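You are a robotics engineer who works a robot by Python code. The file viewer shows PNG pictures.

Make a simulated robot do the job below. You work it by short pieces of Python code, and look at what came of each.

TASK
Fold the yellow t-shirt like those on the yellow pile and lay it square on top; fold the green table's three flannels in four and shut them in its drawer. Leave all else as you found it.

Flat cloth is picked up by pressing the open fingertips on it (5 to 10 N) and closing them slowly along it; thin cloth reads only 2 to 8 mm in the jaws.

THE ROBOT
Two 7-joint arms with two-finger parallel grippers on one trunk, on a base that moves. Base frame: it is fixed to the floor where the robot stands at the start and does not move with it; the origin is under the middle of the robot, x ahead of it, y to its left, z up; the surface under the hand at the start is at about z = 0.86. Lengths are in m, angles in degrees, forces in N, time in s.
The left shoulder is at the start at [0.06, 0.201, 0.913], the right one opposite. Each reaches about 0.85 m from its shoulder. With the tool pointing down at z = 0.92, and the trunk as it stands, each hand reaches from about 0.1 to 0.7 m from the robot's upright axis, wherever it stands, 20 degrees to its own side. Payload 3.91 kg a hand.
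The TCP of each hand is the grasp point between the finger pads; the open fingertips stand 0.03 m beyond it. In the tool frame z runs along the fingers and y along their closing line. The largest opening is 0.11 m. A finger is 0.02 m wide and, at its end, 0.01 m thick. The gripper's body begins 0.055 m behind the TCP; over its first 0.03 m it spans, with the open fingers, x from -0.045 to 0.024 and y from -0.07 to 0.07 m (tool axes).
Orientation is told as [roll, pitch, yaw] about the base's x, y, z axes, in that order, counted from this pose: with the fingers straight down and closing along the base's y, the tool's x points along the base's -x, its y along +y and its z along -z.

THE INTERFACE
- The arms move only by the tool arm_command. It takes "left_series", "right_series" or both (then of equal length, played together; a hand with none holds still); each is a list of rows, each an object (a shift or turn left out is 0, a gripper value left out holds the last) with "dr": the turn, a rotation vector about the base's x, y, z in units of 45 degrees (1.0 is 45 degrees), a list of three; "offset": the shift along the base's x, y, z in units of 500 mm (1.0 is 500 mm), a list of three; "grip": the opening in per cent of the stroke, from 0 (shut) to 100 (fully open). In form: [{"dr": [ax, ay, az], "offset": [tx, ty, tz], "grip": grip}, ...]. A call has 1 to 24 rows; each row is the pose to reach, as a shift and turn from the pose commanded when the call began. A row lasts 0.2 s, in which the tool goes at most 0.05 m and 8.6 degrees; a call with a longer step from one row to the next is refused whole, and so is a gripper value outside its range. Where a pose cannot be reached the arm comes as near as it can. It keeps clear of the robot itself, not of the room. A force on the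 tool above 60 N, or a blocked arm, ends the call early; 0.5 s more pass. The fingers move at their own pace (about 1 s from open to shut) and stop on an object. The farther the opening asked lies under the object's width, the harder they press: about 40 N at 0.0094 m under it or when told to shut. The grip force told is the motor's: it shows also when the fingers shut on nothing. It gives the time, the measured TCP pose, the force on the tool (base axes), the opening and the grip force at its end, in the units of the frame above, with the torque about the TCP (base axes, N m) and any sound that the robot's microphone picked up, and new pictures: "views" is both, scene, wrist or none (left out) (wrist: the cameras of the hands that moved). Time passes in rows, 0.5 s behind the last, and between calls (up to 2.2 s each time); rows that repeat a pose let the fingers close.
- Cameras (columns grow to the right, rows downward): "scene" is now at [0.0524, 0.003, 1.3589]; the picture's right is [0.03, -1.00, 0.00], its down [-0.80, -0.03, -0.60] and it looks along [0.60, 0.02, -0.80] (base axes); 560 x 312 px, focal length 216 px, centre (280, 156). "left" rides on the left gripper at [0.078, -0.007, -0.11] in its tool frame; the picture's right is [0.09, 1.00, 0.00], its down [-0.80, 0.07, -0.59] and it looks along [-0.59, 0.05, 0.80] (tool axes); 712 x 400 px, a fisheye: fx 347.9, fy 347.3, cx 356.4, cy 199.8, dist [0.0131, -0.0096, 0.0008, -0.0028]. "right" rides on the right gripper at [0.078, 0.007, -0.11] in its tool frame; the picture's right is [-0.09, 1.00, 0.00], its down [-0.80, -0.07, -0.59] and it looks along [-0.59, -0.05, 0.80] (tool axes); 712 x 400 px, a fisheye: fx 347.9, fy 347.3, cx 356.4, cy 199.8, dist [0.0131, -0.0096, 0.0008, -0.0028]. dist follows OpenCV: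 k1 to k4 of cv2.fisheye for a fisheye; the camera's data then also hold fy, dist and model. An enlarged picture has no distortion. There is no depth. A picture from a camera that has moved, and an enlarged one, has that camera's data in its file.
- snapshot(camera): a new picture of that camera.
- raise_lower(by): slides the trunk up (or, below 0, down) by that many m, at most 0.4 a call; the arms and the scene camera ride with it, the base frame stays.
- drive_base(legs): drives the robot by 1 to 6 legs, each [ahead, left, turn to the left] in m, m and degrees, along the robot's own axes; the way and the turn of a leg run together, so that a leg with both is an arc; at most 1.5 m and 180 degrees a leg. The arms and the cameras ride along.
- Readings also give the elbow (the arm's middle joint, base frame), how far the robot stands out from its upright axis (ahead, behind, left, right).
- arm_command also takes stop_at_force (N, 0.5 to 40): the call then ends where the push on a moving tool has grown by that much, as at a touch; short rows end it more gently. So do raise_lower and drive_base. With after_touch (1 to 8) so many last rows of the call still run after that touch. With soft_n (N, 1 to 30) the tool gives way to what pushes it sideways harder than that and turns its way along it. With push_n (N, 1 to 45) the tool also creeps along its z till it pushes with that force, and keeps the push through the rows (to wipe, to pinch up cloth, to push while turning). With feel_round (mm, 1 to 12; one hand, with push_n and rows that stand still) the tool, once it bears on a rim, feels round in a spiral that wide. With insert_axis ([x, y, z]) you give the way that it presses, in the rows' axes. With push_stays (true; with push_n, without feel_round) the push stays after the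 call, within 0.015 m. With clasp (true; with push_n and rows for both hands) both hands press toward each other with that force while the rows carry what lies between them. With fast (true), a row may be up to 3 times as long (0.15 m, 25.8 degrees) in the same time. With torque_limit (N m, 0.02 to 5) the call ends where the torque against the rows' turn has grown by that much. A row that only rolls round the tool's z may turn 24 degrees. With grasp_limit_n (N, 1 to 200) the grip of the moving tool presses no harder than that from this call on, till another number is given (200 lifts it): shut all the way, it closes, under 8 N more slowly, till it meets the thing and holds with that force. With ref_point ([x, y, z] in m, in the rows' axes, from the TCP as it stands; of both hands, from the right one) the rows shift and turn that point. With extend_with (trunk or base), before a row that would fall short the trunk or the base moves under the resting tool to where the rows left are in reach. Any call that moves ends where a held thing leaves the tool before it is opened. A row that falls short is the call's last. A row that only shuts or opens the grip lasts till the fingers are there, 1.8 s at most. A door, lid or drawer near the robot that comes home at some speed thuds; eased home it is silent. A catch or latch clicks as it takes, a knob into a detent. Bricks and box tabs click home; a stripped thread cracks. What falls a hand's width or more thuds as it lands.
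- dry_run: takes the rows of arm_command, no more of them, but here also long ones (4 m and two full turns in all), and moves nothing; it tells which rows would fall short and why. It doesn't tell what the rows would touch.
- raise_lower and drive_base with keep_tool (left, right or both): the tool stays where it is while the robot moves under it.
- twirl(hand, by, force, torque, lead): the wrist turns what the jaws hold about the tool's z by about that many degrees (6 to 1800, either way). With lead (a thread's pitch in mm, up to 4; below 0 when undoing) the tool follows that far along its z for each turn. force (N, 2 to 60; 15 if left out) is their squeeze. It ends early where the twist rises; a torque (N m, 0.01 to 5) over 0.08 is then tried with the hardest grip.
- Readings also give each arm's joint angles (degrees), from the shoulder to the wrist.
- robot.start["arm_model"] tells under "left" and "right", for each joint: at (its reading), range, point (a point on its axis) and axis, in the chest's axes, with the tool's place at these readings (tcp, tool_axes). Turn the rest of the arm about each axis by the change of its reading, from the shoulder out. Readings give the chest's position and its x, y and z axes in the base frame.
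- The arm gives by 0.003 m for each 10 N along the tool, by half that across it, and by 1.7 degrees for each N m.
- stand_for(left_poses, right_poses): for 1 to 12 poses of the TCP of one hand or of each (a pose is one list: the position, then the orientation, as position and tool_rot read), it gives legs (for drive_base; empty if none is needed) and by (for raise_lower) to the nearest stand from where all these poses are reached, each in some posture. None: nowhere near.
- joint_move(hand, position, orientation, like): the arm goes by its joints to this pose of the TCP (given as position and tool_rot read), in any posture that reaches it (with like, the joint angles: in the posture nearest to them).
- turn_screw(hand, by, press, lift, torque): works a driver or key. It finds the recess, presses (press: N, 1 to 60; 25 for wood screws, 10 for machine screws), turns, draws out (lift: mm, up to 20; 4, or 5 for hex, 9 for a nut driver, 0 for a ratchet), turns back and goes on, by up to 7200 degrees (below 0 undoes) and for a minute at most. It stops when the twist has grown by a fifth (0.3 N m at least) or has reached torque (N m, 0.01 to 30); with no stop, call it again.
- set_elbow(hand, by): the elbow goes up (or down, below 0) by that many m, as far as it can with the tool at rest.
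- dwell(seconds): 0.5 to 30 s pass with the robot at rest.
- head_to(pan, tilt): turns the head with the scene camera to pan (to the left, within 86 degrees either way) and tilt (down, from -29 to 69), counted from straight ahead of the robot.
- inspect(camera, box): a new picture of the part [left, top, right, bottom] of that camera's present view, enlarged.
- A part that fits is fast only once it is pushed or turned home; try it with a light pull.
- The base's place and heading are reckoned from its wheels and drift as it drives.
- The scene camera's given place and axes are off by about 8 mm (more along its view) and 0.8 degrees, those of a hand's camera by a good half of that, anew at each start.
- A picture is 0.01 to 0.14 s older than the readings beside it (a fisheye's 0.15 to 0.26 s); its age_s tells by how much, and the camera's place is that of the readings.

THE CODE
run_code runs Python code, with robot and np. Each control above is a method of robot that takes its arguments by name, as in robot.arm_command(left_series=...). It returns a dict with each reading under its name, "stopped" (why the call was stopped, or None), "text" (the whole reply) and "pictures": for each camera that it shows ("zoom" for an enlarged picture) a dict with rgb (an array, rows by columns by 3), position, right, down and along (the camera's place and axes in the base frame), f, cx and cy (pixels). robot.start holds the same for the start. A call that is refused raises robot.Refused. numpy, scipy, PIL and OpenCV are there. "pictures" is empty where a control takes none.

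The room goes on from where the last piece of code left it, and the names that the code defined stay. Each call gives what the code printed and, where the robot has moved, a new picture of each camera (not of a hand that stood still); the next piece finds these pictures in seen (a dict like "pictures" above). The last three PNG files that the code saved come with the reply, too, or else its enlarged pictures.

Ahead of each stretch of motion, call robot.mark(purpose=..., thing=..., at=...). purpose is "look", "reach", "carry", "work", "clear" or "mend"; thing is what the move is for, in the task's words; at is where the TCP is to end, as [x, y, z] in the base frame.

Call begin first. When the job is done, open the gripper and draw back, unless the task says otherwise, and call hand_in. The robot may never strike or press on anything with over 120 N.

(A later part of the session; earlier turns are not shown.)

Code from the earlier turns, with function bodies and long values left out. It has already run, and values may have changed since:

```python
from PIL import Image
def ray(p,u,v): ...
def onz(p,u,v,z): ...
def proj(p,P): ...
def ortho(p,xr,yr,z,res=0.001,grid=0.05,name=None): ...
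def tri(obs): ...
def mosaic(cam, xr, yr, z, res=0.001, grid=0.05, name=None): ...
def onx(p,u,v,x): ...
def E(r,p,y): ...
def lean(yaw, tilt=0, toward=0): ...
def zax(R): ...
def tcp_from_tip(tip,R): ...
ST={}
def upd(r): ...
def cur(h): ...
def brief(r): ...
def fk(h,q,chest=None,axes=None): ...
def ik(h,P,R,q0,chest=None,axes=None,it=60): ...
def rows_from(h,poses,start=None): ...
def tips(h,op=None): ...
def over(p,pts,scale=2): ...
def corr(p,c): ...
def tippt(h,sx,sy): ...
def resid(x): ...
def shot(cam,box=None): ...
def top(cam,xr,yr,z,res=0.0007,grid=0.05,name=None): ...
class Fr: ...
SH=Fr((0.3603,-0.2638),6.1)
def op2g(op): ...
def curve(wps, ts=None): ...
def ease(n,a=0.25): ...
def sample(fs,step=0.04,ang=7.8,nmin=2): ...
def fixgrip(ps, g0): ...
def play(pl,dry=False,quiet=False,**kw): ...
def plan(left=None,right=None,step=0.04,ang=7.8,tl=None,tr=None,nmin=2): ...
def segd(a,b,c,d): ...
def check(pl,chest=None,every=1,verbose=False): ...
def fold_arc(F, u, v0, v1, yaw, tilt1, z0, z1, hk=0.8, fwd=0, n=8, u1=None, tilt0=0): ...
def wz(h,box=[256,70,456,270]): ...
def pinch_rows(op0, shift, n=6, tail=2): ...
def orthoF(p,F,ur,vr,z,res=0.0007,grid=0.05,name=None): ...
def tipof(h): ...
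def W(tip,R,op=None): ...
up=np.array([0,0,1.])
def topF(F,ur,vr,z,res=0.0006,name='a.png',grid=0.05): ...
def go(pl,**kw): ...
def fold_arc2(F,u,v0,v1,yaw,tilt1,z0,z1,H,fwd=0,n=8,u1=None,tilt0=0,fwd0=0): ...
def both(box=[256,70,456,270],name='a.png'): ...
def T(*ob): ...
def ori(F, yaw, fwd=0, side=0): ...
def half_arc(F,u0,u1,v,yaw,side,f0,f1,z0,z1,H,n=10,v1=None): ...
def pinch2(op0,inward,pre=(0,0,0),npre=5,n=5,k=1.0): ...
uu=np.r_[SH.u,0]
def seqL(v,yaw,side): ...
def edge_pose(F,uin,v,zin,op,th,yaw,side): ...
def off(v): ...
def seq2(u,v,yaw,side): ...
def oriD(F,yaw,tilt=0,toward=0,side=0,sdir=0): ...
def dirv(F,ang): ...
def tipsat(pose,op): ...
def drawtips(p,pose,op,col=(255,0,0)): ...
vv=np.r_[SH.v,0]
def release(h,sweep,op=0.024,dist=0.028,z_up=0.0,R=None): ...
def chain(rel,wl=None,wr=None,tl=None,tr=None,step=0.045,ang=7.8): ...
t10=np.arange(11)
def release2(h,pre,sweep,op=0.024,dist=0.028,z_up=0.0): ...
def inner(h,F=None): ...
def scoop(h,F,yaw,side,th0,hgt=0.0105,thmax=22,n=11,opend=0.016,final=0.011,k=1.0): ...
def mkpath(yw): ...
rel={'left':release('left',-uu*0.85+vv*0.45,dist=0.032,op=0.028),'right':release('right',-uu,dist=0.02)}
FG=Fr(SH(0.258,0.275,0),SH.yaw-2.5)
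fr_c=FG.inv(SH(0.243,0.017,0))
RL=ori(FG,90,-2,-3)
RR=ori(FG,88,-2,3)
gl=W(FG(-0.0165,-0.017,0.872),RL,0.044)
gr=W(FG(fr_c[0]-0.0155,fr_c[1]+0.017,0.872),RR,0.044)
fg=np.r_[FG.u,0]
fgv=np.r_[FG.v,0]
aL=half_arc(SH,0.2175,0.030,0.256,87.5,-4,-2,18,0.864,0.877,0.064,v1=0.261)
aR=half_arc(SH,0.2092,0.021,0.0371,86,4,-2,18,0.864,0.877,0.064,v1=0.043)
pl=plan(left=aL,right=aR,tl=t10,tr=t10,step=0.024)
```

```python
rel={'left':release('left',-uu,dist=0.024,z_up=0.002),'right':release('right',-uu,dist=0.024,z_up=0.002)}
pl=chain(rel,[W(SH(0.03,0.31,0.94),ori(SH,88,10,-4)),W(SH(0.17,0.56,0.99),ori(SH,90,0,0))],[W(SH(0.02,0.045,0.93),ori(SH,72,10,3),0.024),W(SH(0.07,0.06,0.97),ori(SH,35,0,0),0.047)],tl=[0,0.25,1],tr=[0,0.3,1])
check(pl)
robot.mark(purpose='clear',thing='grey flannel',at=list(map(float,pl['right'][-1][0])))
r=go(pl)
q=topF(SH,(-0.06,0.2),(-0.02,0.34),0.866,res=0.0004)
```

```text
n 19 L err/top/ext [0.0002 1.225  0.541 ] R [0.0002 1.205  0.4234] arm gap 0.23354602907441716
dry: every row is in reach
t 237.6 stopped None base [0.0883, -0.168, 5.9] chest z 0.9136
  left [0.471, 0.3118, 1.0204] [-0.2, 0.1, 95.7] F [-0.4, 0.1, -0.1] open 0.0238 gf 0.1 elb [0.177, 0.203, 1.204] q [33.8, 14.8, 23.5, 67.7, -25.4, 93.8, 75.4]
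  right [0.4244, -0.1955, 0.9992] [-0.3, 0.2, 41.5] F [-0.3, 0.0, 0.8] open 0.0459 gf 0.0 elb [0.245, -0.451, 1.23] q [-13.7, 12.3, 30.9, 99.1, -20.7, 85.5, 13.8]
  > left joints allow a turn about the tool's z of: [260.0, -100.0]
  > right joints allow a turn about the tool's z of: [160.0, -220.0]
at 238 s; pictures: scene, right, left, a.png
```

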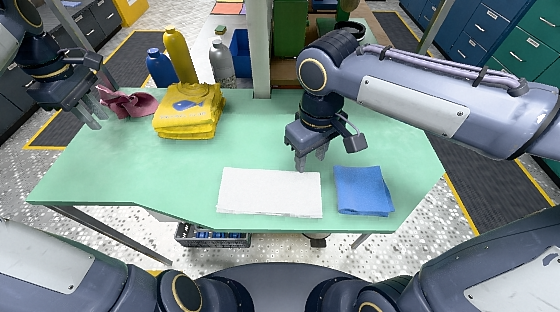

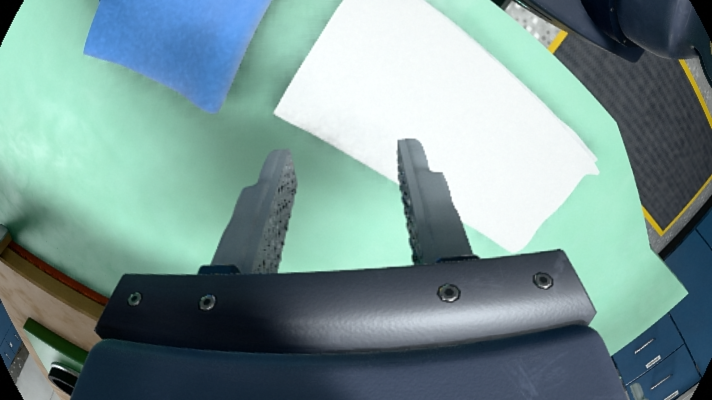

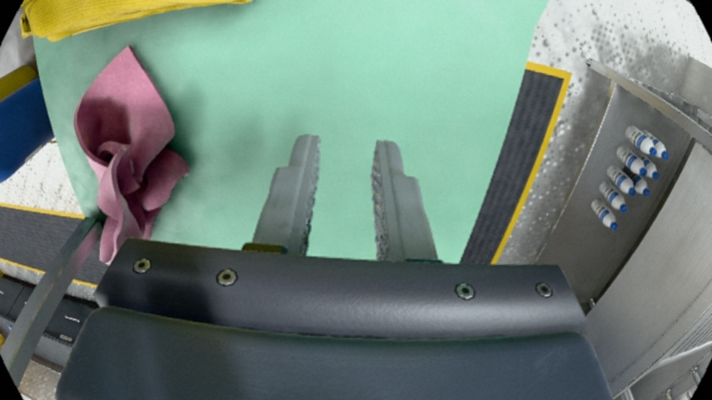

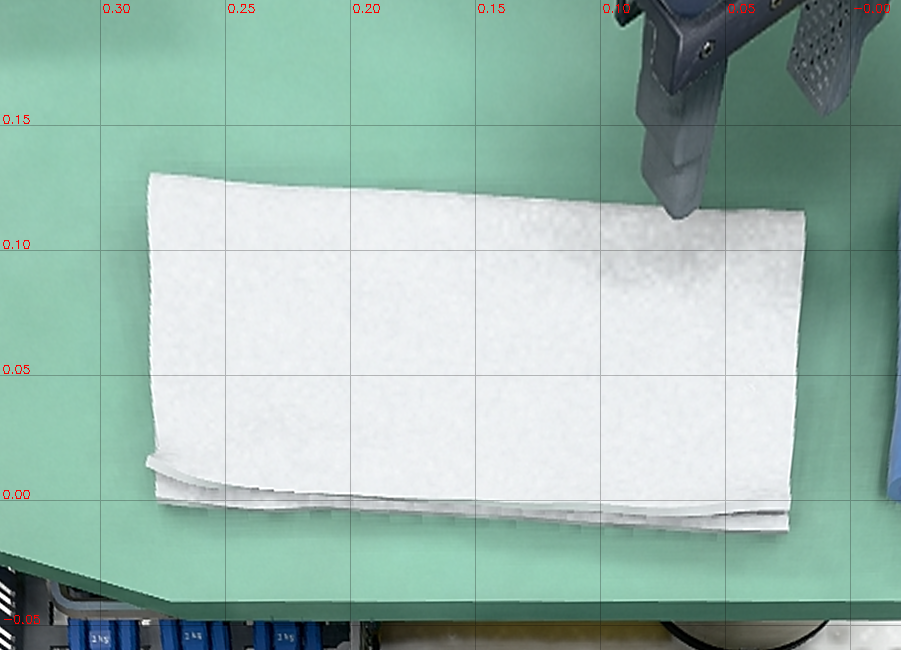

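```python
F2=Fr(SH(0.061,0.2795,0),SH.yaw-2.5-90)
g=edge_pose(F2,0.040,0,0.876,0.046,6,90,0)
pl=plan(right=[(g[0]+[0,-0.015,0.035],g[1],g[2]),g],tr=[0,0.8,1])
check(pl)
robot.mark(purpose='reach',thing='grey flannel: left end',at=list(map(float,g[0])))
r=go(pl,quiet=True)
r=upd(robot.arm_command(right_series=[{'offset':off(-0.004*up)}]*5,push_n=8))
io=inner('right',F2); print([(F2.inv(x),x[2]) for x in io], r['right_force'])
b=shot('right',[206,20,506,320]); Image.fromarray(b['rgb']).save('a.png')
if F2.inv(io[1])[0]<-0.001 and r['right_force'][2]>4:
    robot.mark(purpose='work',thing='grey flannel: pinch both layers',at=list(map(float,F2(0.037,0,0.896))))
    r=brief(robot.arm_command(right_series=scoop('right',F2,90,0,6,hgt=0.0062,thmax=17,n=8),push_n=8))
    print([(F2.inv(x),x[2]) for x in inner('right',F2)])
    b=shot('right',[206,0,506,300]); Image.fromarray(b['rgb']).save('b.png')
```

```text
n 10 L err/top/ext [0.     1.2254 0.5411] R [0.0001 1.204  0.4934] arm gap 0.2595225489189278
dry: every row is in reach
[(array([ 0.041 , -0.0004]), np.float64(0.8666086638326141)), (array([-0.0046, -0.0003]), np.float64(0.8617311503871682))] [0.5, -0.7, 8.1]
t 244.3 stopped None base [0.0883, -0.168, 5.9] chest z 0.9136
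  left [0.4708, 0.3121, 1.0203] [-0.2, 0.1, 95.7] F [-0.3, 0.2, 0.0] open 0.0238 gf 0.0 elb [0.177, 0.203, 1.204] q [33.8, 14.8, 23.5, 67.7, -25.5, 93.8, 75.5]
  right [0.3917, -0.0053, 0.8937] [-17.1, -0.2, 3.6] F [-1.8, 1.8, 8.0] open 0.0099 gf 39.6 elb [0.335, -0.241, 1.18] q [-45.8, 50.4, 20.6, 79.0, -30.3, 89.8, 77.2]
  > right joints allow a turn about the tool's z of: [140.0, -270.0]
[(array([ 0.0394, -0.0011]), np.float64(0.8664818749890921)), (array([ 0.03  , -0.0011]), np.float64(0.8635708935040958))]
at 244 s; pictures: scene, right, a.png, b.png
```

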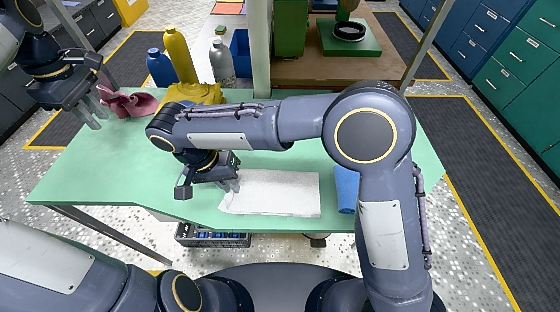

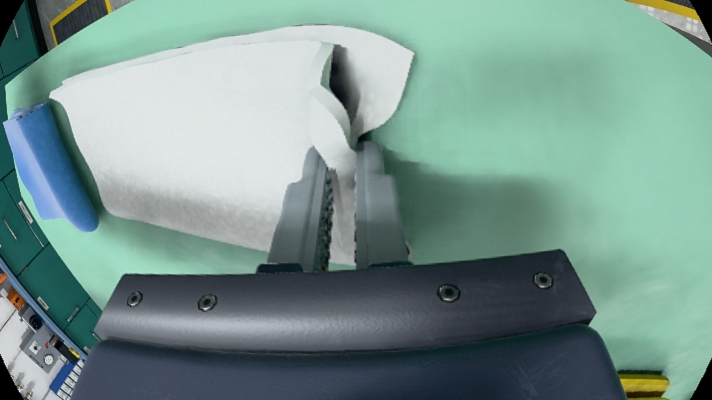

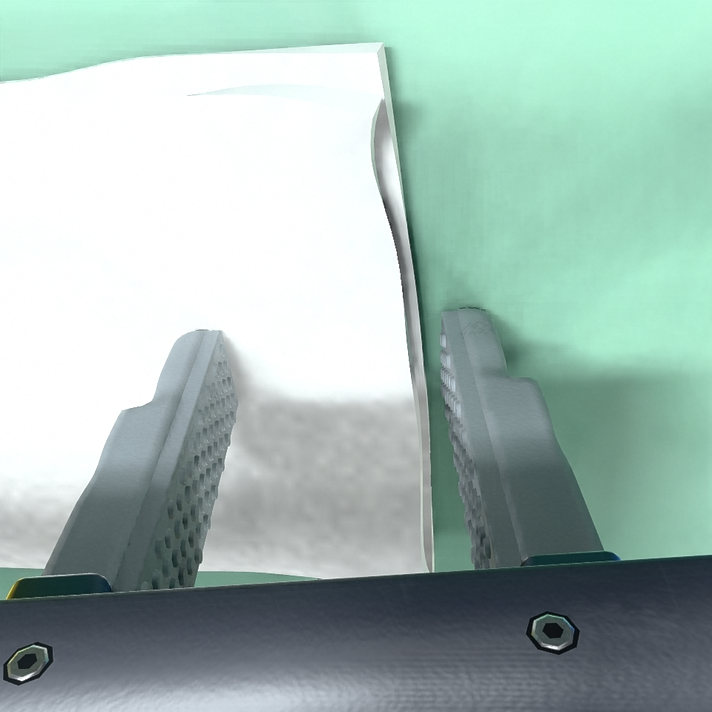

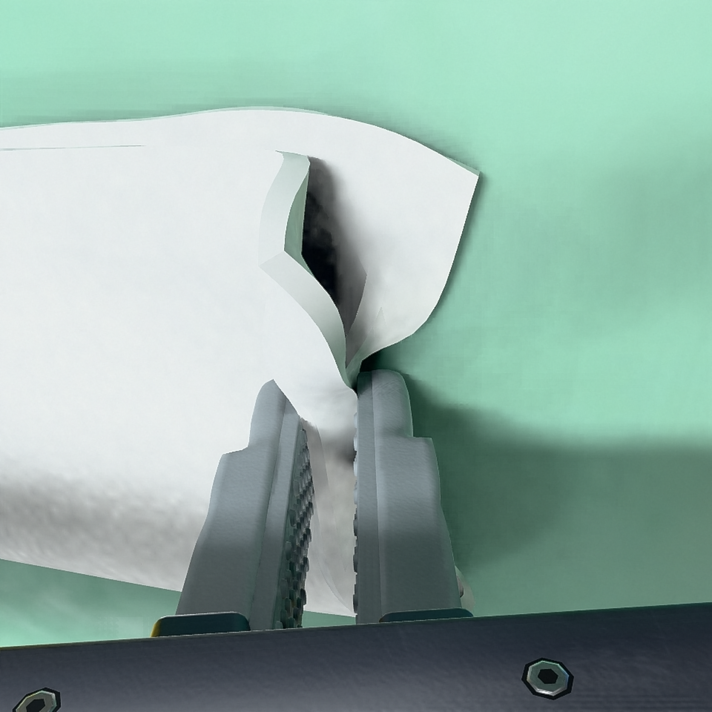

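```python
aR=half_arc(F2,0.0347,0.218,-0.001,90,0,17,-28,0.866,0.884,0.068,v1=0)
pl=plan(right=aR,tr=t10,step=0.022)
check(pl)
robot.mark(purpose='work',thing='grey flannel: second fold',at=list(map(float,aR[-1][0])))
r=go(pl)
b=shot('right',[156,0,556,400]); Image.fromarray(b['rgb']).save('b.png')
q=topF(SH,(-0.06,0.2),(-0.05,0.25),0.866,res=0.0004)
```

```text
n 16 L err/top/ext [0.     1.2253 0.5409] R [0.0001 1.1769 0.5007] arm gap 0.2479529831433672
dry: every row is in reach
t 248.5 stopped None base [0.0883, -0.168, 5.9] chest z 0.9136
  left [0.471, 0.3116, 1.0205] [-0.2, 0.1, 95.7] F [-0.6, 0.0, 0.0] open 0.0238 gf 0.1 elb [0.177, 0.203, 1.204] q [33.8, 14.8, 23.5, 67.6, -25.5, 93.8, 75.4]
  right [0.4062, -0.2127, 0.9083] [28.2, 0.1, 3.4] F [-0.6, 0.0, 1.4] open 0.0085 gf 34.5 elb [0.188, -0.475, 1.231] q [-2.4, 1.6, 16.4, 124.0, 8.8, 50.9, 16.0]
  > right joints allow a turn about the tool's z of: [150.0, -190.0]
at 249 s; pictures: scene, right, b.png, a.png
```

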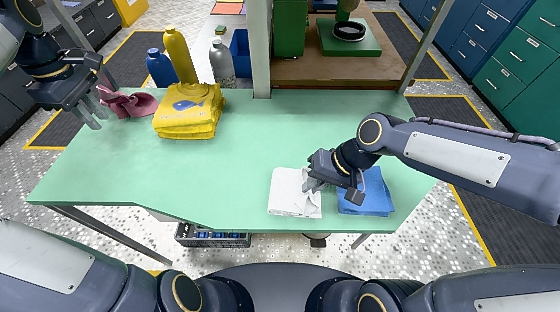

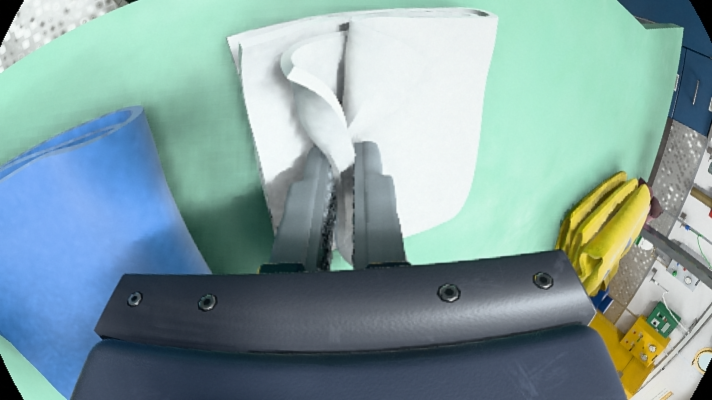

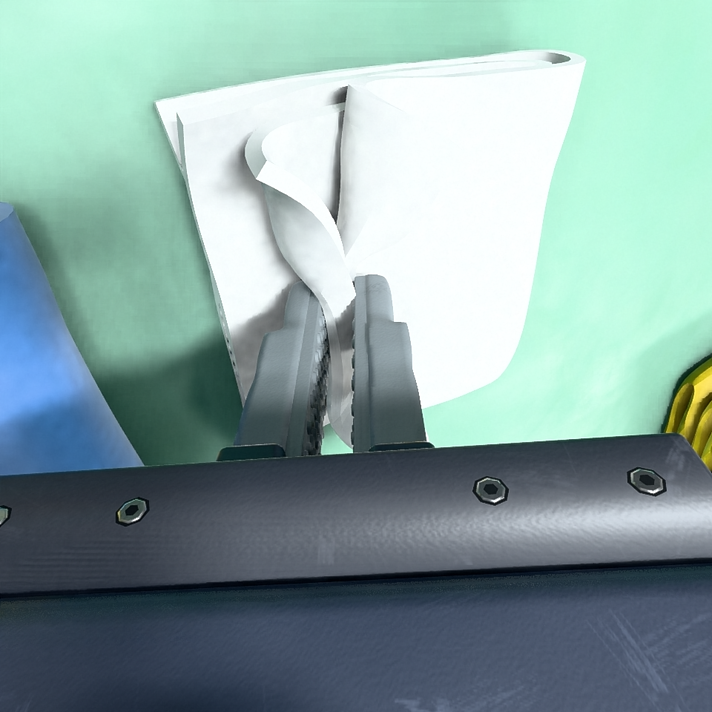

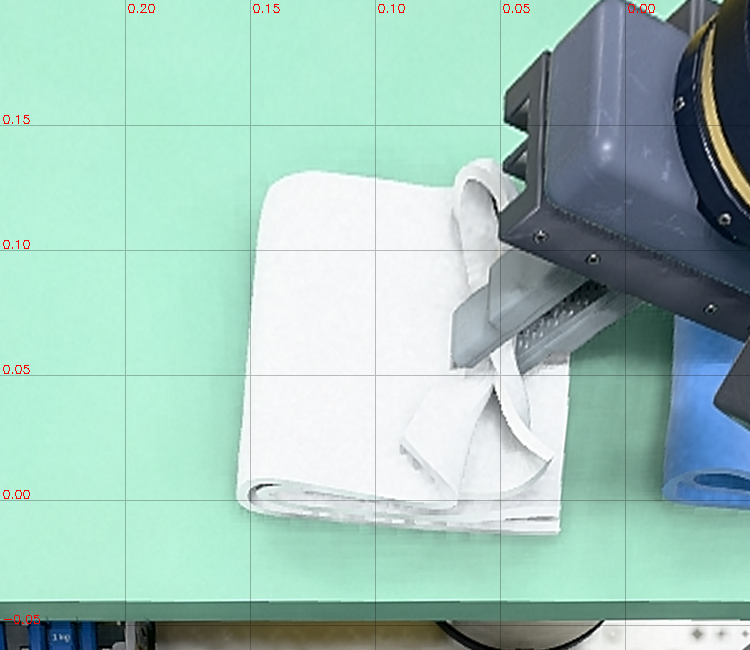

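```python
f2=np.r_[F2.u,0]
rel={'right':release('right',f2,op=0.028,dist=0.03,z_up=0.002)}
pl=chain(rel,None,[W(F2(0.258,0,0.935),ori(F2,90,-18,0)),W(SH(0.10,-0.02,0.965),ori(SH,15,0,0))],tr=[0,0.5,1])
check(pl)
robot.mark(purpose='clear',thing='grey flannel',at=list(map(float,pl['right'][-1][0])))
r=go(pl)
q=topF(SH,(-0.06,0.2),(-0.05,0.25),0.87,res=0.0004)
cp=shot('scene',[85,75,175,128]); a=shot('left',[40,20,220,280]); Image.fromarray(cp['rgb']).resize((1120,624),Image.LANCZOS).save('b.png');Image.fromarray(a['rgb']).save('c.png')
```

```text
n 15 L err/top/ext [0.     1.2255 0.5412] R [0.0002 1.2    0.4214] arm gap 0.4027278047686131
dry: every row is in reach
t 251.8 stopped None base [0.0883, -0.168, 5.9] chest z 0.9136
  left [0.4704, 0.3111, 1.0204] [-0.2, 0.1, 95.7] F [-0.2, 0.4, 0.1] open 0.0238 gf 0.1 elb [0.176, 0.202, 1.205] q [33.9, 14.6, 23.5, 67.9, -25.4, 93.7, 75.4]
  right [0.4624, -0.2726, 0.995] [0.0, 0.2, 21.0] F [-0.5, 0.0, 0.6] open 0.0275 gf 0.0 elb [0.219, -0.467, 1.231] q [-6.7, 7.1, 21.9, 99.3, -20.2, 84.6, 17.6]
  > right joints allow a turn about the tool's z of: [150.0, -190.0]
at 252 s; pictures: scene, right, a.png, b.png, c.png
```

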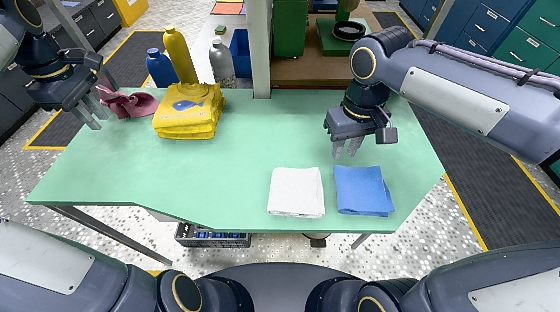

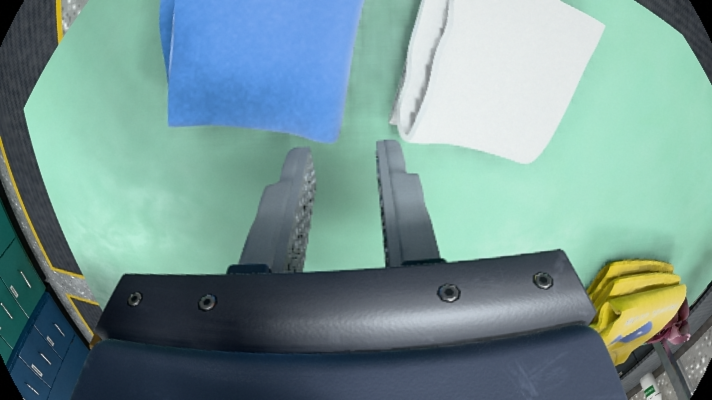

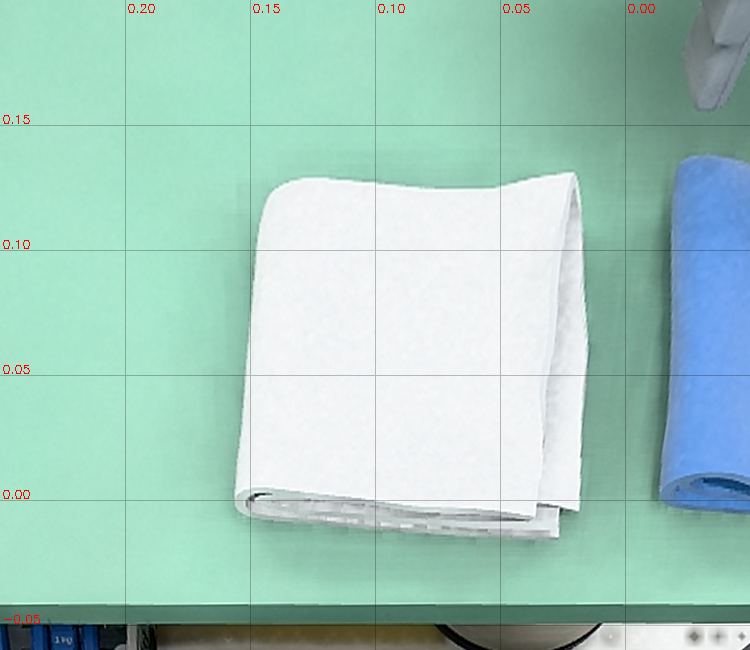

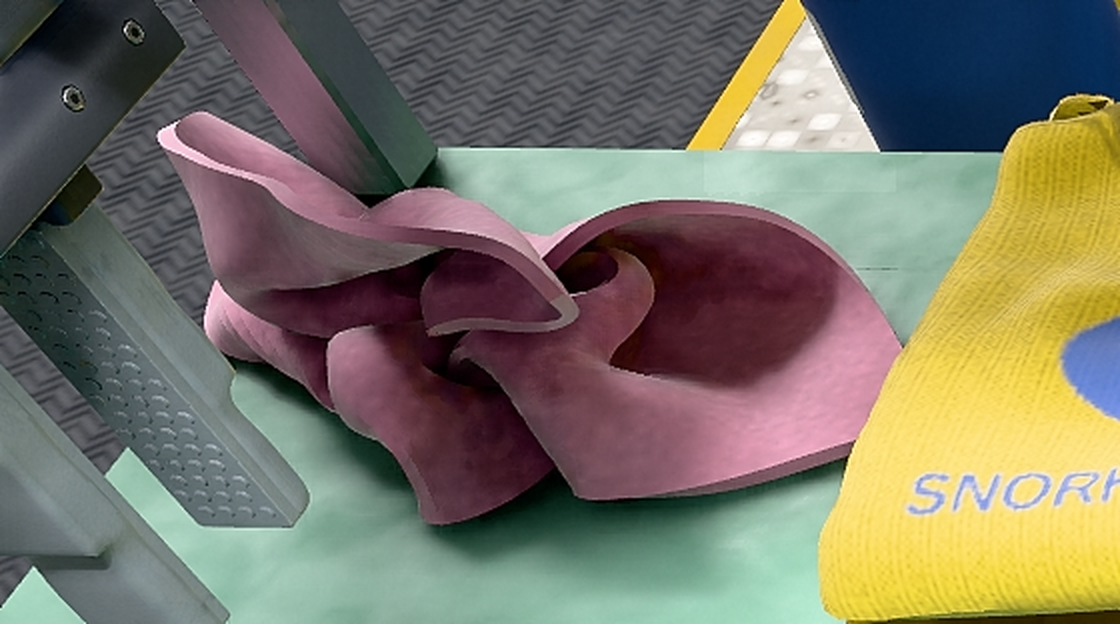

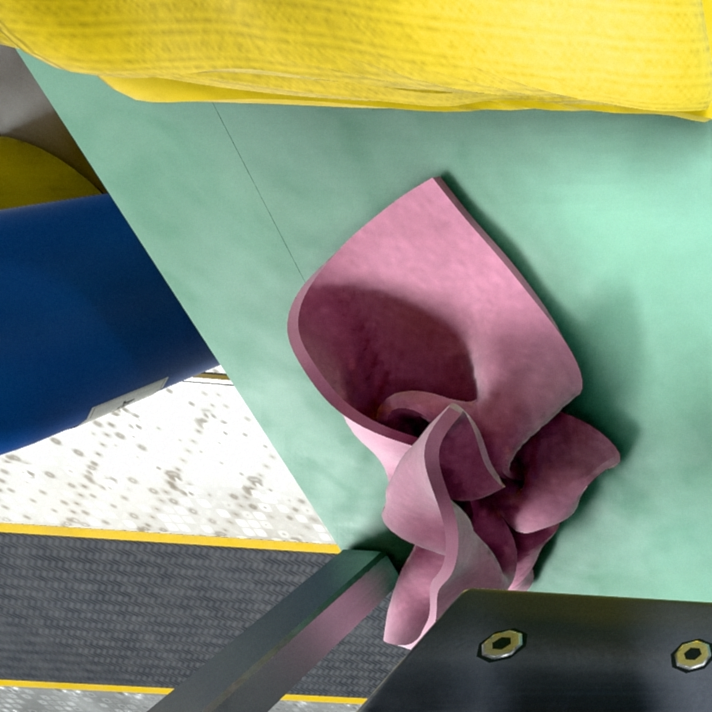

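```python
Ht=onz(a,436,179,0.866); e1=onz(a,520,290,0.867); e2=onz(a,370,222,0.868)
print(SH.inv(Ht),SH.inv(e1),SH.inv(e2),'pile side',SH.inv(onz(a,400,108,0.895)))
d1=SH.inv(e1)-SH.inv(Ht); d2=SH.inv(e2)-SH.inv(Ht); bis=d1/np.linalg.norm(d1)+d2/np.linalg.norm(d2); bang=np.degrees(np.arctan2(bis[1],bis[0])); print(bang)
FH=Fr(Ht,SH.yaw+bang)
RH=lean(0,9,FH.yaw-90)*E(0,0,FH.yaw-90)
gH=W(FH(0.036,0,0.874),RH,0.040)
pl=plan(left=[W(FH(0.045,-0.0,0.95)-uu*0.02,RH,0.04),gH],tl=[0,0.75,1])
def hangH(yw):
    m=(yw+90)/180 # 0 for -90, 1 for +90
    y0=bang-90
    return [W(SH(0.31,0.60,0.96),oriD(SH,y0+(yw-y0)*0.15,20,10)),W(SH(0.20,0.62,1.08),oriD(SH,y0+(yw-y0)*0.65,48,0)),W(SH(0.135,0.58,1.19),oriD(SH,yw-22,78,-22)),W(SH(0.135,0.38,1.195),oriD(SH,yw-30,80,-30)),W(SH(0.19,0.23,1.195),oriD(SH,yw-15,80,-15)),W(SH(0.28,0.19,1.19),oriD(SH,yw+15,80,15))]
for yw in(-90,90):
    s2=sample({'left':curve([gH[:2]]+hangH(yw))},step=0.045)
    full={'left':pl['left']+s2['left']}
    check(full,every=5,verbose=True); t=play(full,dry=True)
```

```text
[0.3619 0.5328] [0.3421 0.5731] [0.3931 0.5505] pile side [0.3446 0.507 ]
72.9304069951832
0 [0.    1.225 0.542 0.    1.2   0.422 0.403] [ 34.  16.  24.  67. -26.  94.  74.] [ -7.   7.  22.  99. -20.  85.  18.]
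5 [0.    1.223 0.58  0.    1.2   0.422 0.403] [ 32.  26.  29.  54. -33.  97.  52.] [ -7.   7.  22.  99. -20.  85.  18.]
10 [0.    1.209 0.621 0.    1.2   0.422 0.403] [ 28.  41.  40.  35. -46. 101.  14.] [ -7.   7.  22.  99. -20.  85.  18.]
15 [0.    1.186 0.642 0.    1.2   0.422 0.403] [ 23.  51.  46.  18. -55. 103. -28.] [ -7.   7.  22.  99. -20.  85.  18.]
20 [0.    1.126 0.633 0.    1.2   0.422 0.403] [ 27.  54.  48.  26. -55.  95. -29.] [ -7.   7.  22.  99. -20.  85.  18.]
25 [0.    1.116 0.621 0.    1.2   0.422 0.403] [ 31.  52.  48.  34. -54.  90. -28.] [ -7.   7.  22.  99. -20.  85.  18.]
30 [0.    1.175 0.579 0.    1.2   0.422 0.403] [ 45.  36.  55.  54. -51.  81. -33.] [ -7.   7.  22.  99. -20.  85.  18.]
35 [0.    1.223 0.513 0.    1.2   0.422 0.403] [ 85.  13.  73.  76. -24.  59. -67.] [ -7.   7.  22.  99. -20.  85.  18.]
40 [0.159 1.218 0.473 0.    1.2   0.422 0.403] [105.  -7.  93.  78.  -4.  43. -99.] [ -7.   7.  22.  99. -20.  85.  18.]
45 [0.27  1.209 0.465 0.    1.2   0.422 0.403] [ 105.   -7.   93.   79.   -4.   34. -118.] [ -7.   7.  22.  99. -20.  85.  18.]
50 [0.349 1.14  0.408 0.    1.2   0.422 0.403] [ 105.   -7.   93.   92.   -4.   27. -118.] [ -7.   7.  22.  99. -20.  85.  18.]
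55 [0.396 1.056 0.32  0.    1.2   0.422 0.321] [ 105.   -7.   93.  117.   -4.    6. -118.] [ -7.   7.  22.  99. -20.  85.  18.]
60 [0.    1.234 0.406 0.    1.2   0.422 0.215] [ 67. -49.  70. 103.  24.  16. -89.] [ -7.   7.  22.  99. -20.  85.  18.]
65 [0.    1.231 0.452 0.    1.2   0.422 0.162] [ 82. -65.  71.  92.  28.  25. -76.] [ -7.   7.  22.  99. -20.  85.  18.]
n 67 L err/top/ext [0.3963 1.2339 0.6422] R [0.     1.2    0.4223] arm gap 0.162336499991099
dry: left hand would fall short: row 16, 17, 18, 19, 20, 21, 22, 23, 24 (row 16: joint 6 at its end (1 is at the shoulder); short by 0.031 m and 196.0 degrees; another posture of the arm reaches the last pose; with extend_with the robot looks for a place from which the rows are in reach)
0 [0.    1.225 0.542 0.    1.2   0.422 0.403] [ 34.  16.  24.  67. -26.  94.  74.] [ -7.   7.  22.  99. -20.  85.  18.]
5 [0.    1.223 0.58  0.    1.2   0.422 0.403] [ 32.  26.  29.  54. -33.  97.  52.] [ -7.   7.  22.  99. -20.  85.  18.]
10 [0.    1.209 0.621 0.    1.2   0.422 0.403] [ 28.  41.  40.  35. -46. 101.  14.] [ -7.   7.  22.  99. -20.  85.  18.]
15 [0.    1.186 0.642 0.    1.2   0.422 0.403] [ 23.  51.  46.  18. -55. 103. -28.] [ -7.   7.  22.  99. -20.  85.  18.]
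20 [0.    1.126 0.633 0.    1.2   0.422 0.403] [ 27.  54.  48.  26. -55.  95. -29.] [ -7.   7.  22.  99. -20.  85.  18.]
25 [0.    1.116 0.621 0.    1.2   0.422 0.403] [ 31.  52.  48.  34. -54.  90. -25.] [ -7.   7.  22.  99. -20.  85.  18.]
30 [0.    1.173 0.581 0.    1.2   0.422 0.403] [ 44.  36.  52.  53. -49.  81. -11.] [ -7.   7.  22.  99. -20.  85.  18.]
35 [0.    1.217 0.541 0.    1.2   0.422 0.403] [ 67.  20.  61.  67. -28.  68.   4.] [ -7.   7.  22.  99. -20.  85.  18.]
40 [0.    1.233 0.5   0.    1.2   0.422 0.403] [96. -2. 59. 79. 19. 56. -1.] [ -7.   7.  22.  99. -20.  85.  18.]
45 [0.    0.    0.506 0.    1.2   0.422 0.403] [93. -9. 34. 78. 57. 78. -5.] [ -7.   7.  22.  99. -20.  85.  18.]
50 [0.    0.    0.464 0.    1.2   0.422 0.403] [ 89. -16.  23.  89.  77.  89.  -2.] [ -7.   7.  22.  99. -20.  85.  18.]
55 [0.    0.    0.367 0.    1.2   0.422 0.357] [ 78. -45.  29. 111.  87.  79.   5.] [ -7.   7.  22.  99. -20.  85.  18.]
60 [0.    0.    0.383 0.    1.2   0.422 0.205] [ 83. -73.  45. 108.  93.  54.  37.] [ -7.   7.  22.  99. -20.  85.  18.]
65 [0.    1.232 0.44  0.    1.2   0.422 0.147] [ 91. -83.  50.  95.  77.  44.  70.] [ -7.   7.  22.  99. -20.  85.  18.]
n 69 L err/top/ext [0.0002 1.2332 0.6422] R [0.     1.2    0.4223] arm gap 0.1470872459923394
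dry: every row is in reach
at 252 s; pictures: scene
```

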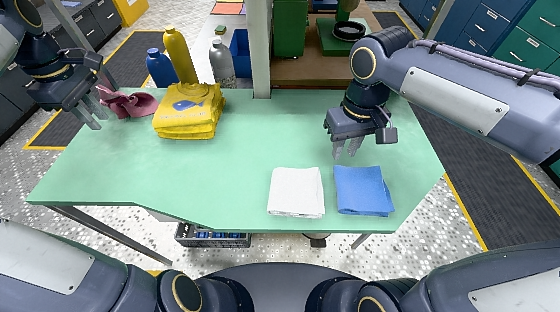

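```python
robot.mark(purpose='reach',thing='pink flannel: free corner',at=list(map(float,gH[0])))
r=brief(robot.drive_base(legs=[[0.0,0.32,0.0]],keep_tool='left'))
print(SH.inv(ST['robot x, y, heading'][:2]))
a=shot('left',[40,20,220,280]); cp=shot('scene',[175,78,270,128])
Image.fromarray(cp['rgb']).resize((1120,624),Image.LANCZOS).save('b.png');Image.fromarray(a['rgb']).save('c.png')
```

```text
t 258.6 stopped None base [0.0507, 0.1476, 6.2] chest z 0.9136
  left [0.471, 0.3042, 1.0209] [-0.2, 0.0, 95.6] F [-0.3, 0.4, -0.1] open 0.0238 gf 0.0 elb [0.204, 0.468, 1.209] q [-1.4, 22.1, 35.7, 81.0, -28.9, 93.1, 127.5]
  right [0.4271, 0.0386, 0.9947] [0.0, 0.1, 20.8] F [0.1, -0.1, 0.5] open 0.0275 gf 0.1 elb [0.183, -0.155, 1.231] q [-6.8, 7.0, 21.9, 99.5, -20.2, 84.5, 17.8]
[-0.2641  0.442 ]
at 259 s; pictures: scene, right, left, b.png, c.png
```

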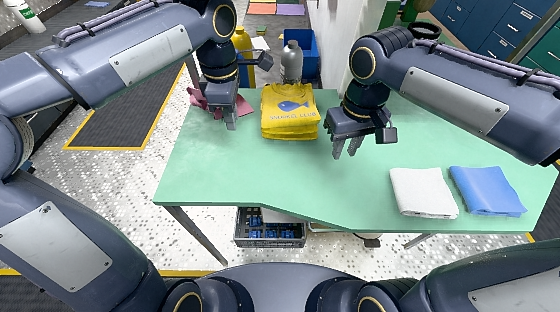

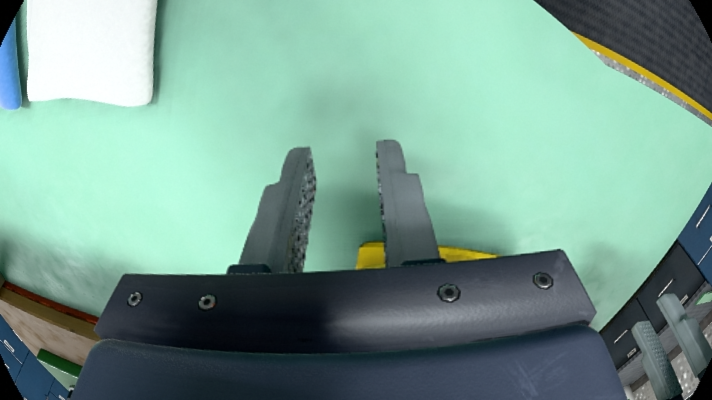

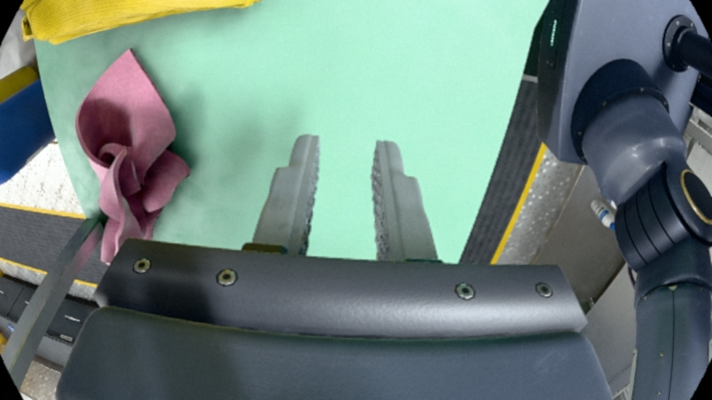

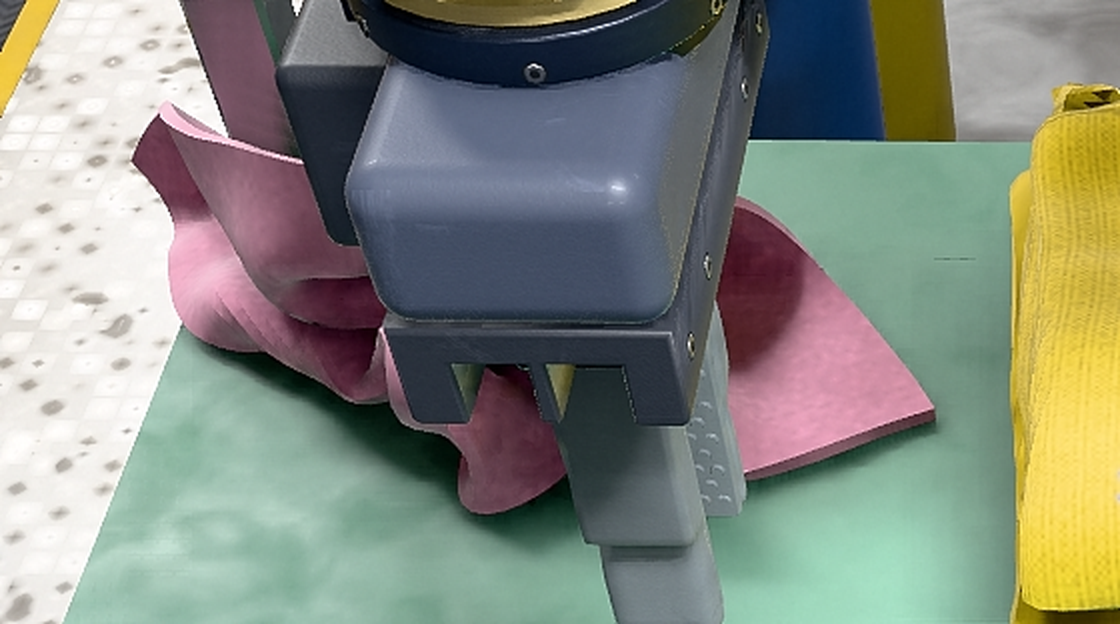

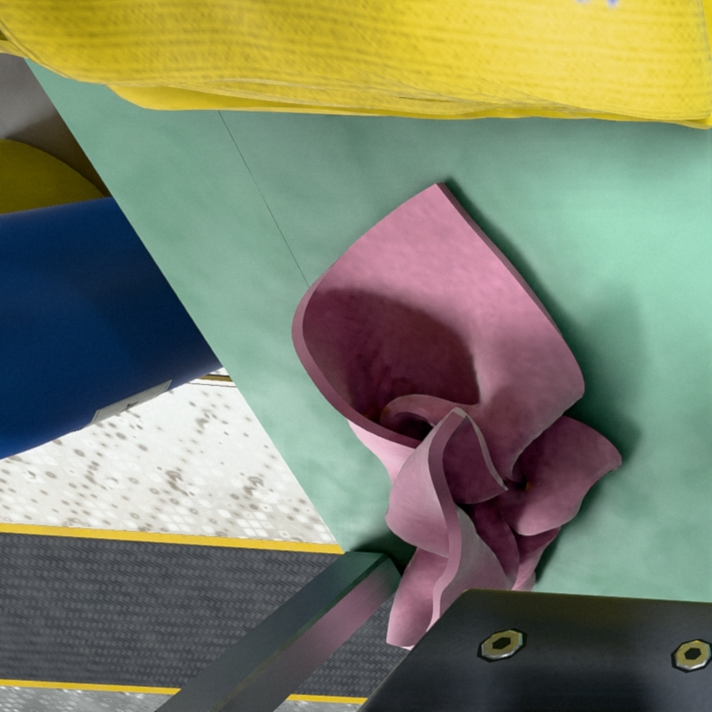

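```python
Ht=T((a,440,184),(cp,934/2,409/2))
print(SH.inv(onz(a,440,184,0.866)),SH.inv(onz(cp,934/2,409/2,0.866)),'pile',SH.inv(onz(a,400,116,0.895)))
Ht=(onz(a,440,184,0.866)+onz(cp,934/2,409/2,0.866))/2
bang=76; FH=Fr(Ht,SH.yaw+bang)
RH=lean(0,8,FH.yaw-90)*E(0,0,FH.yaw-90)
gH=W(FH(0.036,0,0.876),RH,0.040)
pl=plan(left=[W(FH(0.042,-0.0,0.955)-uu*0.015,RH,0.04),gH],tl=[0,0.75,1])
def hangH(yw):
    y0=bang-90
    return [W(SH(0.335,0.60,0.96),oriD(SH,y0+(yw-y0)*0.15,18,0)),W(SH(0.27,0.63,1.07),oriD(SH,y0+(yw-y0)*0.6,48,0)),W(SH(0.23,0.63,1.185),oriD(SH,yw+15,78,15))]
for yw in(-90,90):
    s2=sample({'left':curve([gH[:2]]+hangH(yw))},step=0.045)
    full={'left':pl['left']+s2['left']}
    check(full,every=5,verbose=True); t=play(full,dry=True)
```

```text
[0.3597 0.5272] 0.8682 [array([0.2, 1.9]), array([1.1, 0.2])]
[0.3611 0.527 ] [0.3625 0.5283] pile [0.3456 0.5018]
0 [0.    1.226 0.498 0.    1.2   0.421 0.27 ] [ -1.  23.  36.  80. -29.  93. 126.] [ -7.   7.  22.  99. -20.  84.  18.]
5 [0.    1.223 0.541 0.    1.2   0.421 0.297] [  2.  34.  43.  67. -40.  97.  98.] [ -7.   7.  22.  99. -20.  84.  18.]
10 [0.    1.21  0.584 0.    1.2   0.421 0.335] [  4.  47.  55.  52. -57. 102.  57.] [ -7.   7.  22.  99. -20.  84.  18.]
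15 [0.    1.188 0.6   0.    1.2   0.421 0.359] [  5.  55.  64.  45. -68. 101.  17.] [ -7.   7.  22.  99. -20.  84.  18.]
20 [0.    1.12  0.585 0.    1.2   0.421 0.364] [  9.  60.  63.  52. -69.  94.  19.] [ -7.   7.  22.  99. -20.  84.  18.]
25 [0.    1.158 0.557 0.    1.2   0.421 0.354] [ 15.  52.  66.  62. -69.  92.  16.] [ -7.   7.  22.  99. -20.  84.  18.]
30 [0.    1.22  0.464 0.    1.2   0.421 0.328] [ 37.  31.  84.  89. -73.  77.  -2.] [ -7.   7.  22.  99. -20.  84.  18.]
35 [0.    1.235 0.405 0.    1.2   0.421 0.307] [ 61.  17. 110. 103. -87.  70. -10.] [ -7.   7.  22.  99. -20.  84.  18.]
n 40 L err/top/ext [0.0001 1.2352 0.6002] R [0.     1.1997 0.4215] arm gap 0.2700336485080511
dry: every row is in reach
0 [0.    1.226 0.498 0.    1.2   0.421 0.27 ] [ -1.  23.  36.  80. -29.  93. 126.] [ -7.   7.  22.  99. -20.  84.  18.]
5 [0.    1.223 0.541 0.    1.2   0.421 0.297] [  2.  34.  43.  67. -40.  97.  98.] [ -7.   7.  22.  99. -20.  84.  18.]
10 [0.    1.21  0.584 0.    1.2   0.421 0.335] [  4.  47.  55.  52. -57. 102.  57.] [ -7.   7.  22.  99. -20.  84.  18.]
15 [0.    1.188 0.6   0.    1.2   0.421 0.359] [  5.  55.  64.  45. -68. 101.  17.] [ -7.   7.  22.  99. -20.  84.  18.]
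20 [0.    1.12  0.585 0.    1.2   0.421 0.364] [  9.  60.  63.  52. -69.  94.  19.] [ -7.   7.  22.  99. -20.  84.  18.]
25 [0.    1.147 0.562 0.    1.2   0.421 0.358] [ 14.  53.  64.  60. -68.  91.  28.] [ -7.   7.  22.  99. -20.  84.  18.]
30 [0.    1.216 0.489 0.    1.2   0.421 0.346] [ 31.  30.  73.  83. -61.  74.  61.] [ -7.   7.  22.  99. -20.  84.  18.]
35 [0.    1.229 0.424 0.    1.2   0.421 0.336] [ 69.   4.  96.  99. -53.  47.  95.] [ -7.   7.  22.  99. -20.  84.  18.]
40 [0.    1.232 0.39  0.    1.2   0.421 0.311] [ 93.  10. 134. 106. -87.  57. 152.] [ -7.   7.  22.  99. -20.  84.  18.]
n 45 L err/top/ext [0.0001 1.2315 0.6002] R [0.     1.1997 0.4215] arm gap 0.2700336485080511
dry: every row is in reach
at 259 s; pictures: scene
```

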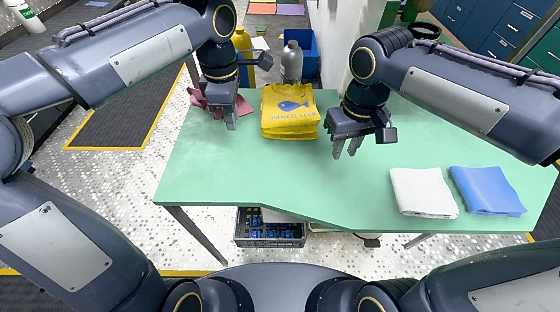

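```python
r=go(pl)
a=shot('left',[156,0,556,400])
```

```text
dry: every row is in reach
t 264.3 stopped None base [0.0507, 0.1475, 6.2] chest z 0.9135
  left [0.6646, 0.336, 0.9053] [0.1, -7.9, -7.9] F [0.0, 0.3, 0.1] open 0.0388 gf 0.1 elb [0.35, 0.466, 1.095] q [4.3, 53.8, 43.0, 53.7, -53.4, 85.1, 16.2]
  right [0.4272, 0.0381, 0.9946] [0.0, 0.1, 20.8] F [-0.1, -0.3, 0.8] open 0.0275 gf 0.2 elb [0.182, -0.156, 1.231] q [-6.8, 6.9, 21.9, 99.6, -20.2, 84.5, 17.8]
  > left joints allow a turn about the tool's z of: [190.0, -160.0]
at 264 s; pictures: scene, left, 395_zoom.png
```

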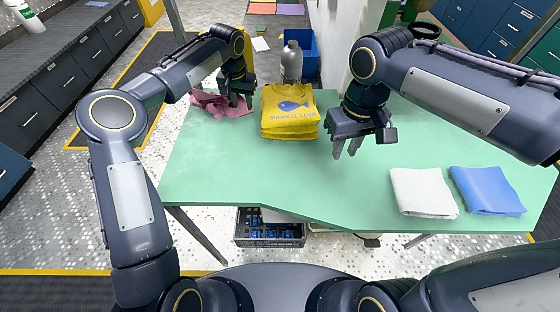

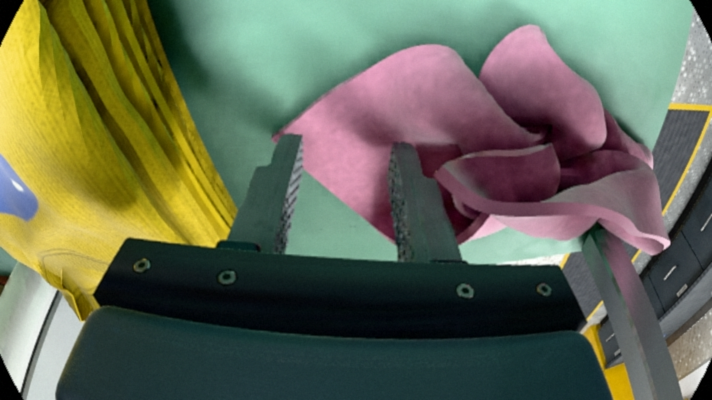

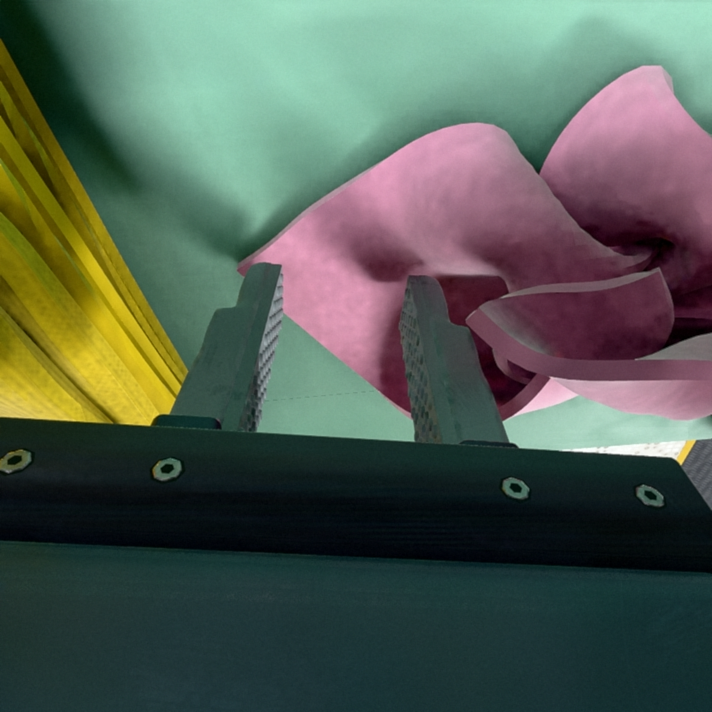

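```python
import inspect as _i
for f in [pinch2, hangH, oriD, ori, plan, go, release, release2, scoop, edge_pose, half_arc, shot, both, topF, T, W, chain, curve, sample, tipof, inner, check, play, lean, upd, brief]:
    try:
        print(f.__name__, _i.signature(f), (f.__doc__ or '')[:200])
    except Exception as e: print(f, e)
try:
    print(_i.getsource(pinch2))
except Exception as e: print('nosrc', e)
print(pinch2(0.0388, np.r_[FH.u,0], pre=-0.004*up+0.004*np.r_[FH.v,0], npre=5, n=6))
from PIL import Image
p=shot('left'); Image.fromarray(p['rgb']).save('l.png')
p=shot('scene'); Image.fromarray(p['rgb']).resize((1120,624)).save('s.png')
```

```text
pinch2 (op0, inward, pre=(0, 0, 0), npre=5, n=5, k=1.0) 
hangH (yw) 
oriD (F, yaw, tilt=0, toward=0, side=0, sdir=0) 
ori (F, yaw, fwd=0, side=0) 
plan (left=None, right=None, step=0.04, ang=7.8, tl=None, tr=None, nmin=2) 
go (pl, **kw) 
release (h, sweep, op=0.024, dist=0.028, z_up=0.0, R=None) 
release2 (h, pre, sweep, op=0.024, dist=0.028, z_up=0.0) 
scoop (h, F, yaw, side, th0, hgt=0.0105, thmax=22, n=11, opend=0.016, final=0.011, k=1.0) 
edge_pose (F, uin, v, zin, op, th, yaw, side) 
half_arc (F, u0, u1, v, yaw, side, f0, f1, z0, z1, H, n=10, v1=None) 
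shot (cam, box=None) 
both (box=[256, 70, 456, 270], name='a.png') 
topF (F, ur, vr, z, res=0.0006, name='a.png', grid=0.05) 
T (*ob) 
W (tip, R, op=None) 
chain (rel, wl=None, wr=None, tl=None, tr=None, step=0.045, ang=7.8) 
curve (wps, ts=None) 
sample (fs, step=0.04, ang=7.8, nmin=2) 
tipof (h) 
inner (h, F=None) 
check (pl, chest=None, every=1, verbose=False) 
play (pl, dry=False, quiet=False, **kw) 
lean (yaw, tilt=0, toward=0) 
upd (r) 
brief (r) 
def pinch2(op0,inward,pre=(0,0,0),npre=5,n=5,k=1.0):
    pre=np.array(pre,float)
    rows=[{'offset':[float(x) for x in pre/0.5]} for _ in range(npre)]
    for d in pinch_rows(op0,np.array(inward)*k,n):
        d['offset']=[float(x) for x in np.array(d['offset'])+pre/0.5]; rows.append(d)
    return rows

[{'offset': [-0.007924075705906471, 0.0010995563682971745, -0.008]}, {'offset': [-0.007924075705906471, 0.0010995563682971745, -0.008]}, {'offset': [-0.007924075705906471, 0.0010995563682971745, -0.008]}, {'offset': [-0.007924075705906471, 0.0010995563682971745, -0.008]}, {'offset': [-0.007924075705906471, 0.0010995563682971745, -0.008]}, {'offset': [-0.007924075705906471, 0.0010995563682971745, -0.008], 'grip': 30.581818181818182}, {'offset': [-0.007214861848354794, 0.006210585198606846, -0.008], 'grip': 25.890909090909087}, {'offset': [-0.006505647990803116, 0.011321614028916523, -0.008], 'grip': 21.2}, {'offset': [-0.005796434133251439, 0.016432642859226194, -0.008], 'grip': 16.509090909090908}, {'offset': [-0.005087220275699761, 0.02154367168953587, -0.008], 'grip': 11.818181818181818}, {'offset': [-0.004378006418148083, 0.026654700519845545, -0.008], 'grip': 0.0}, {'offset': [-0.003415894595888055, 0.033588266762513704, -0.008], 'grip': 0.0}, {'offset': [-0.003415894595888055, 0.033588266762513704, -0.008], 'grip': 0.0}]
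at 264 s; pictures: l.png, s.png
```

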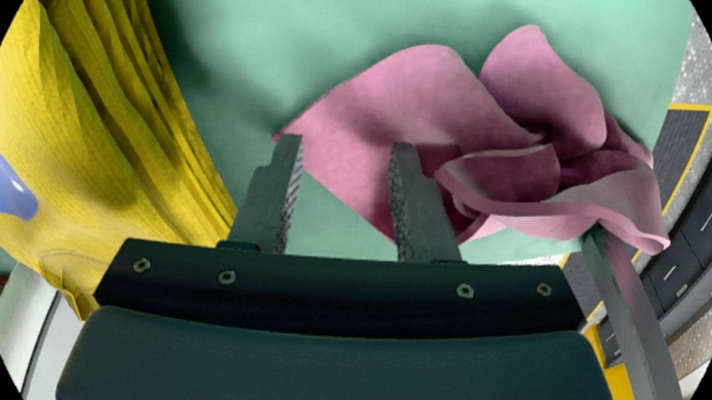

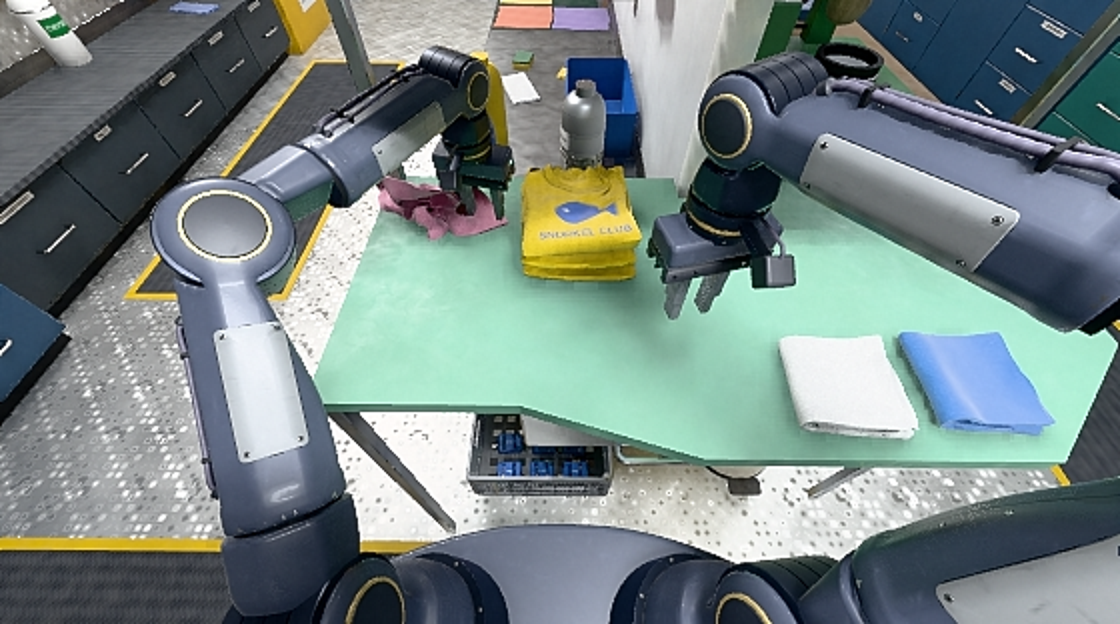

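```python
print(SH.inv(tipof('left')), tipof('left'), [SH.inv(x) for x in inner('left',FH)])
```

```text
[0.3703 0.5631] [0.6687 0.3355 0.8756] [array([0.375 , 0.5819]), array([0.3656, 0.5443])]
at 264 s; pictures: none, as the robot has not moved
```

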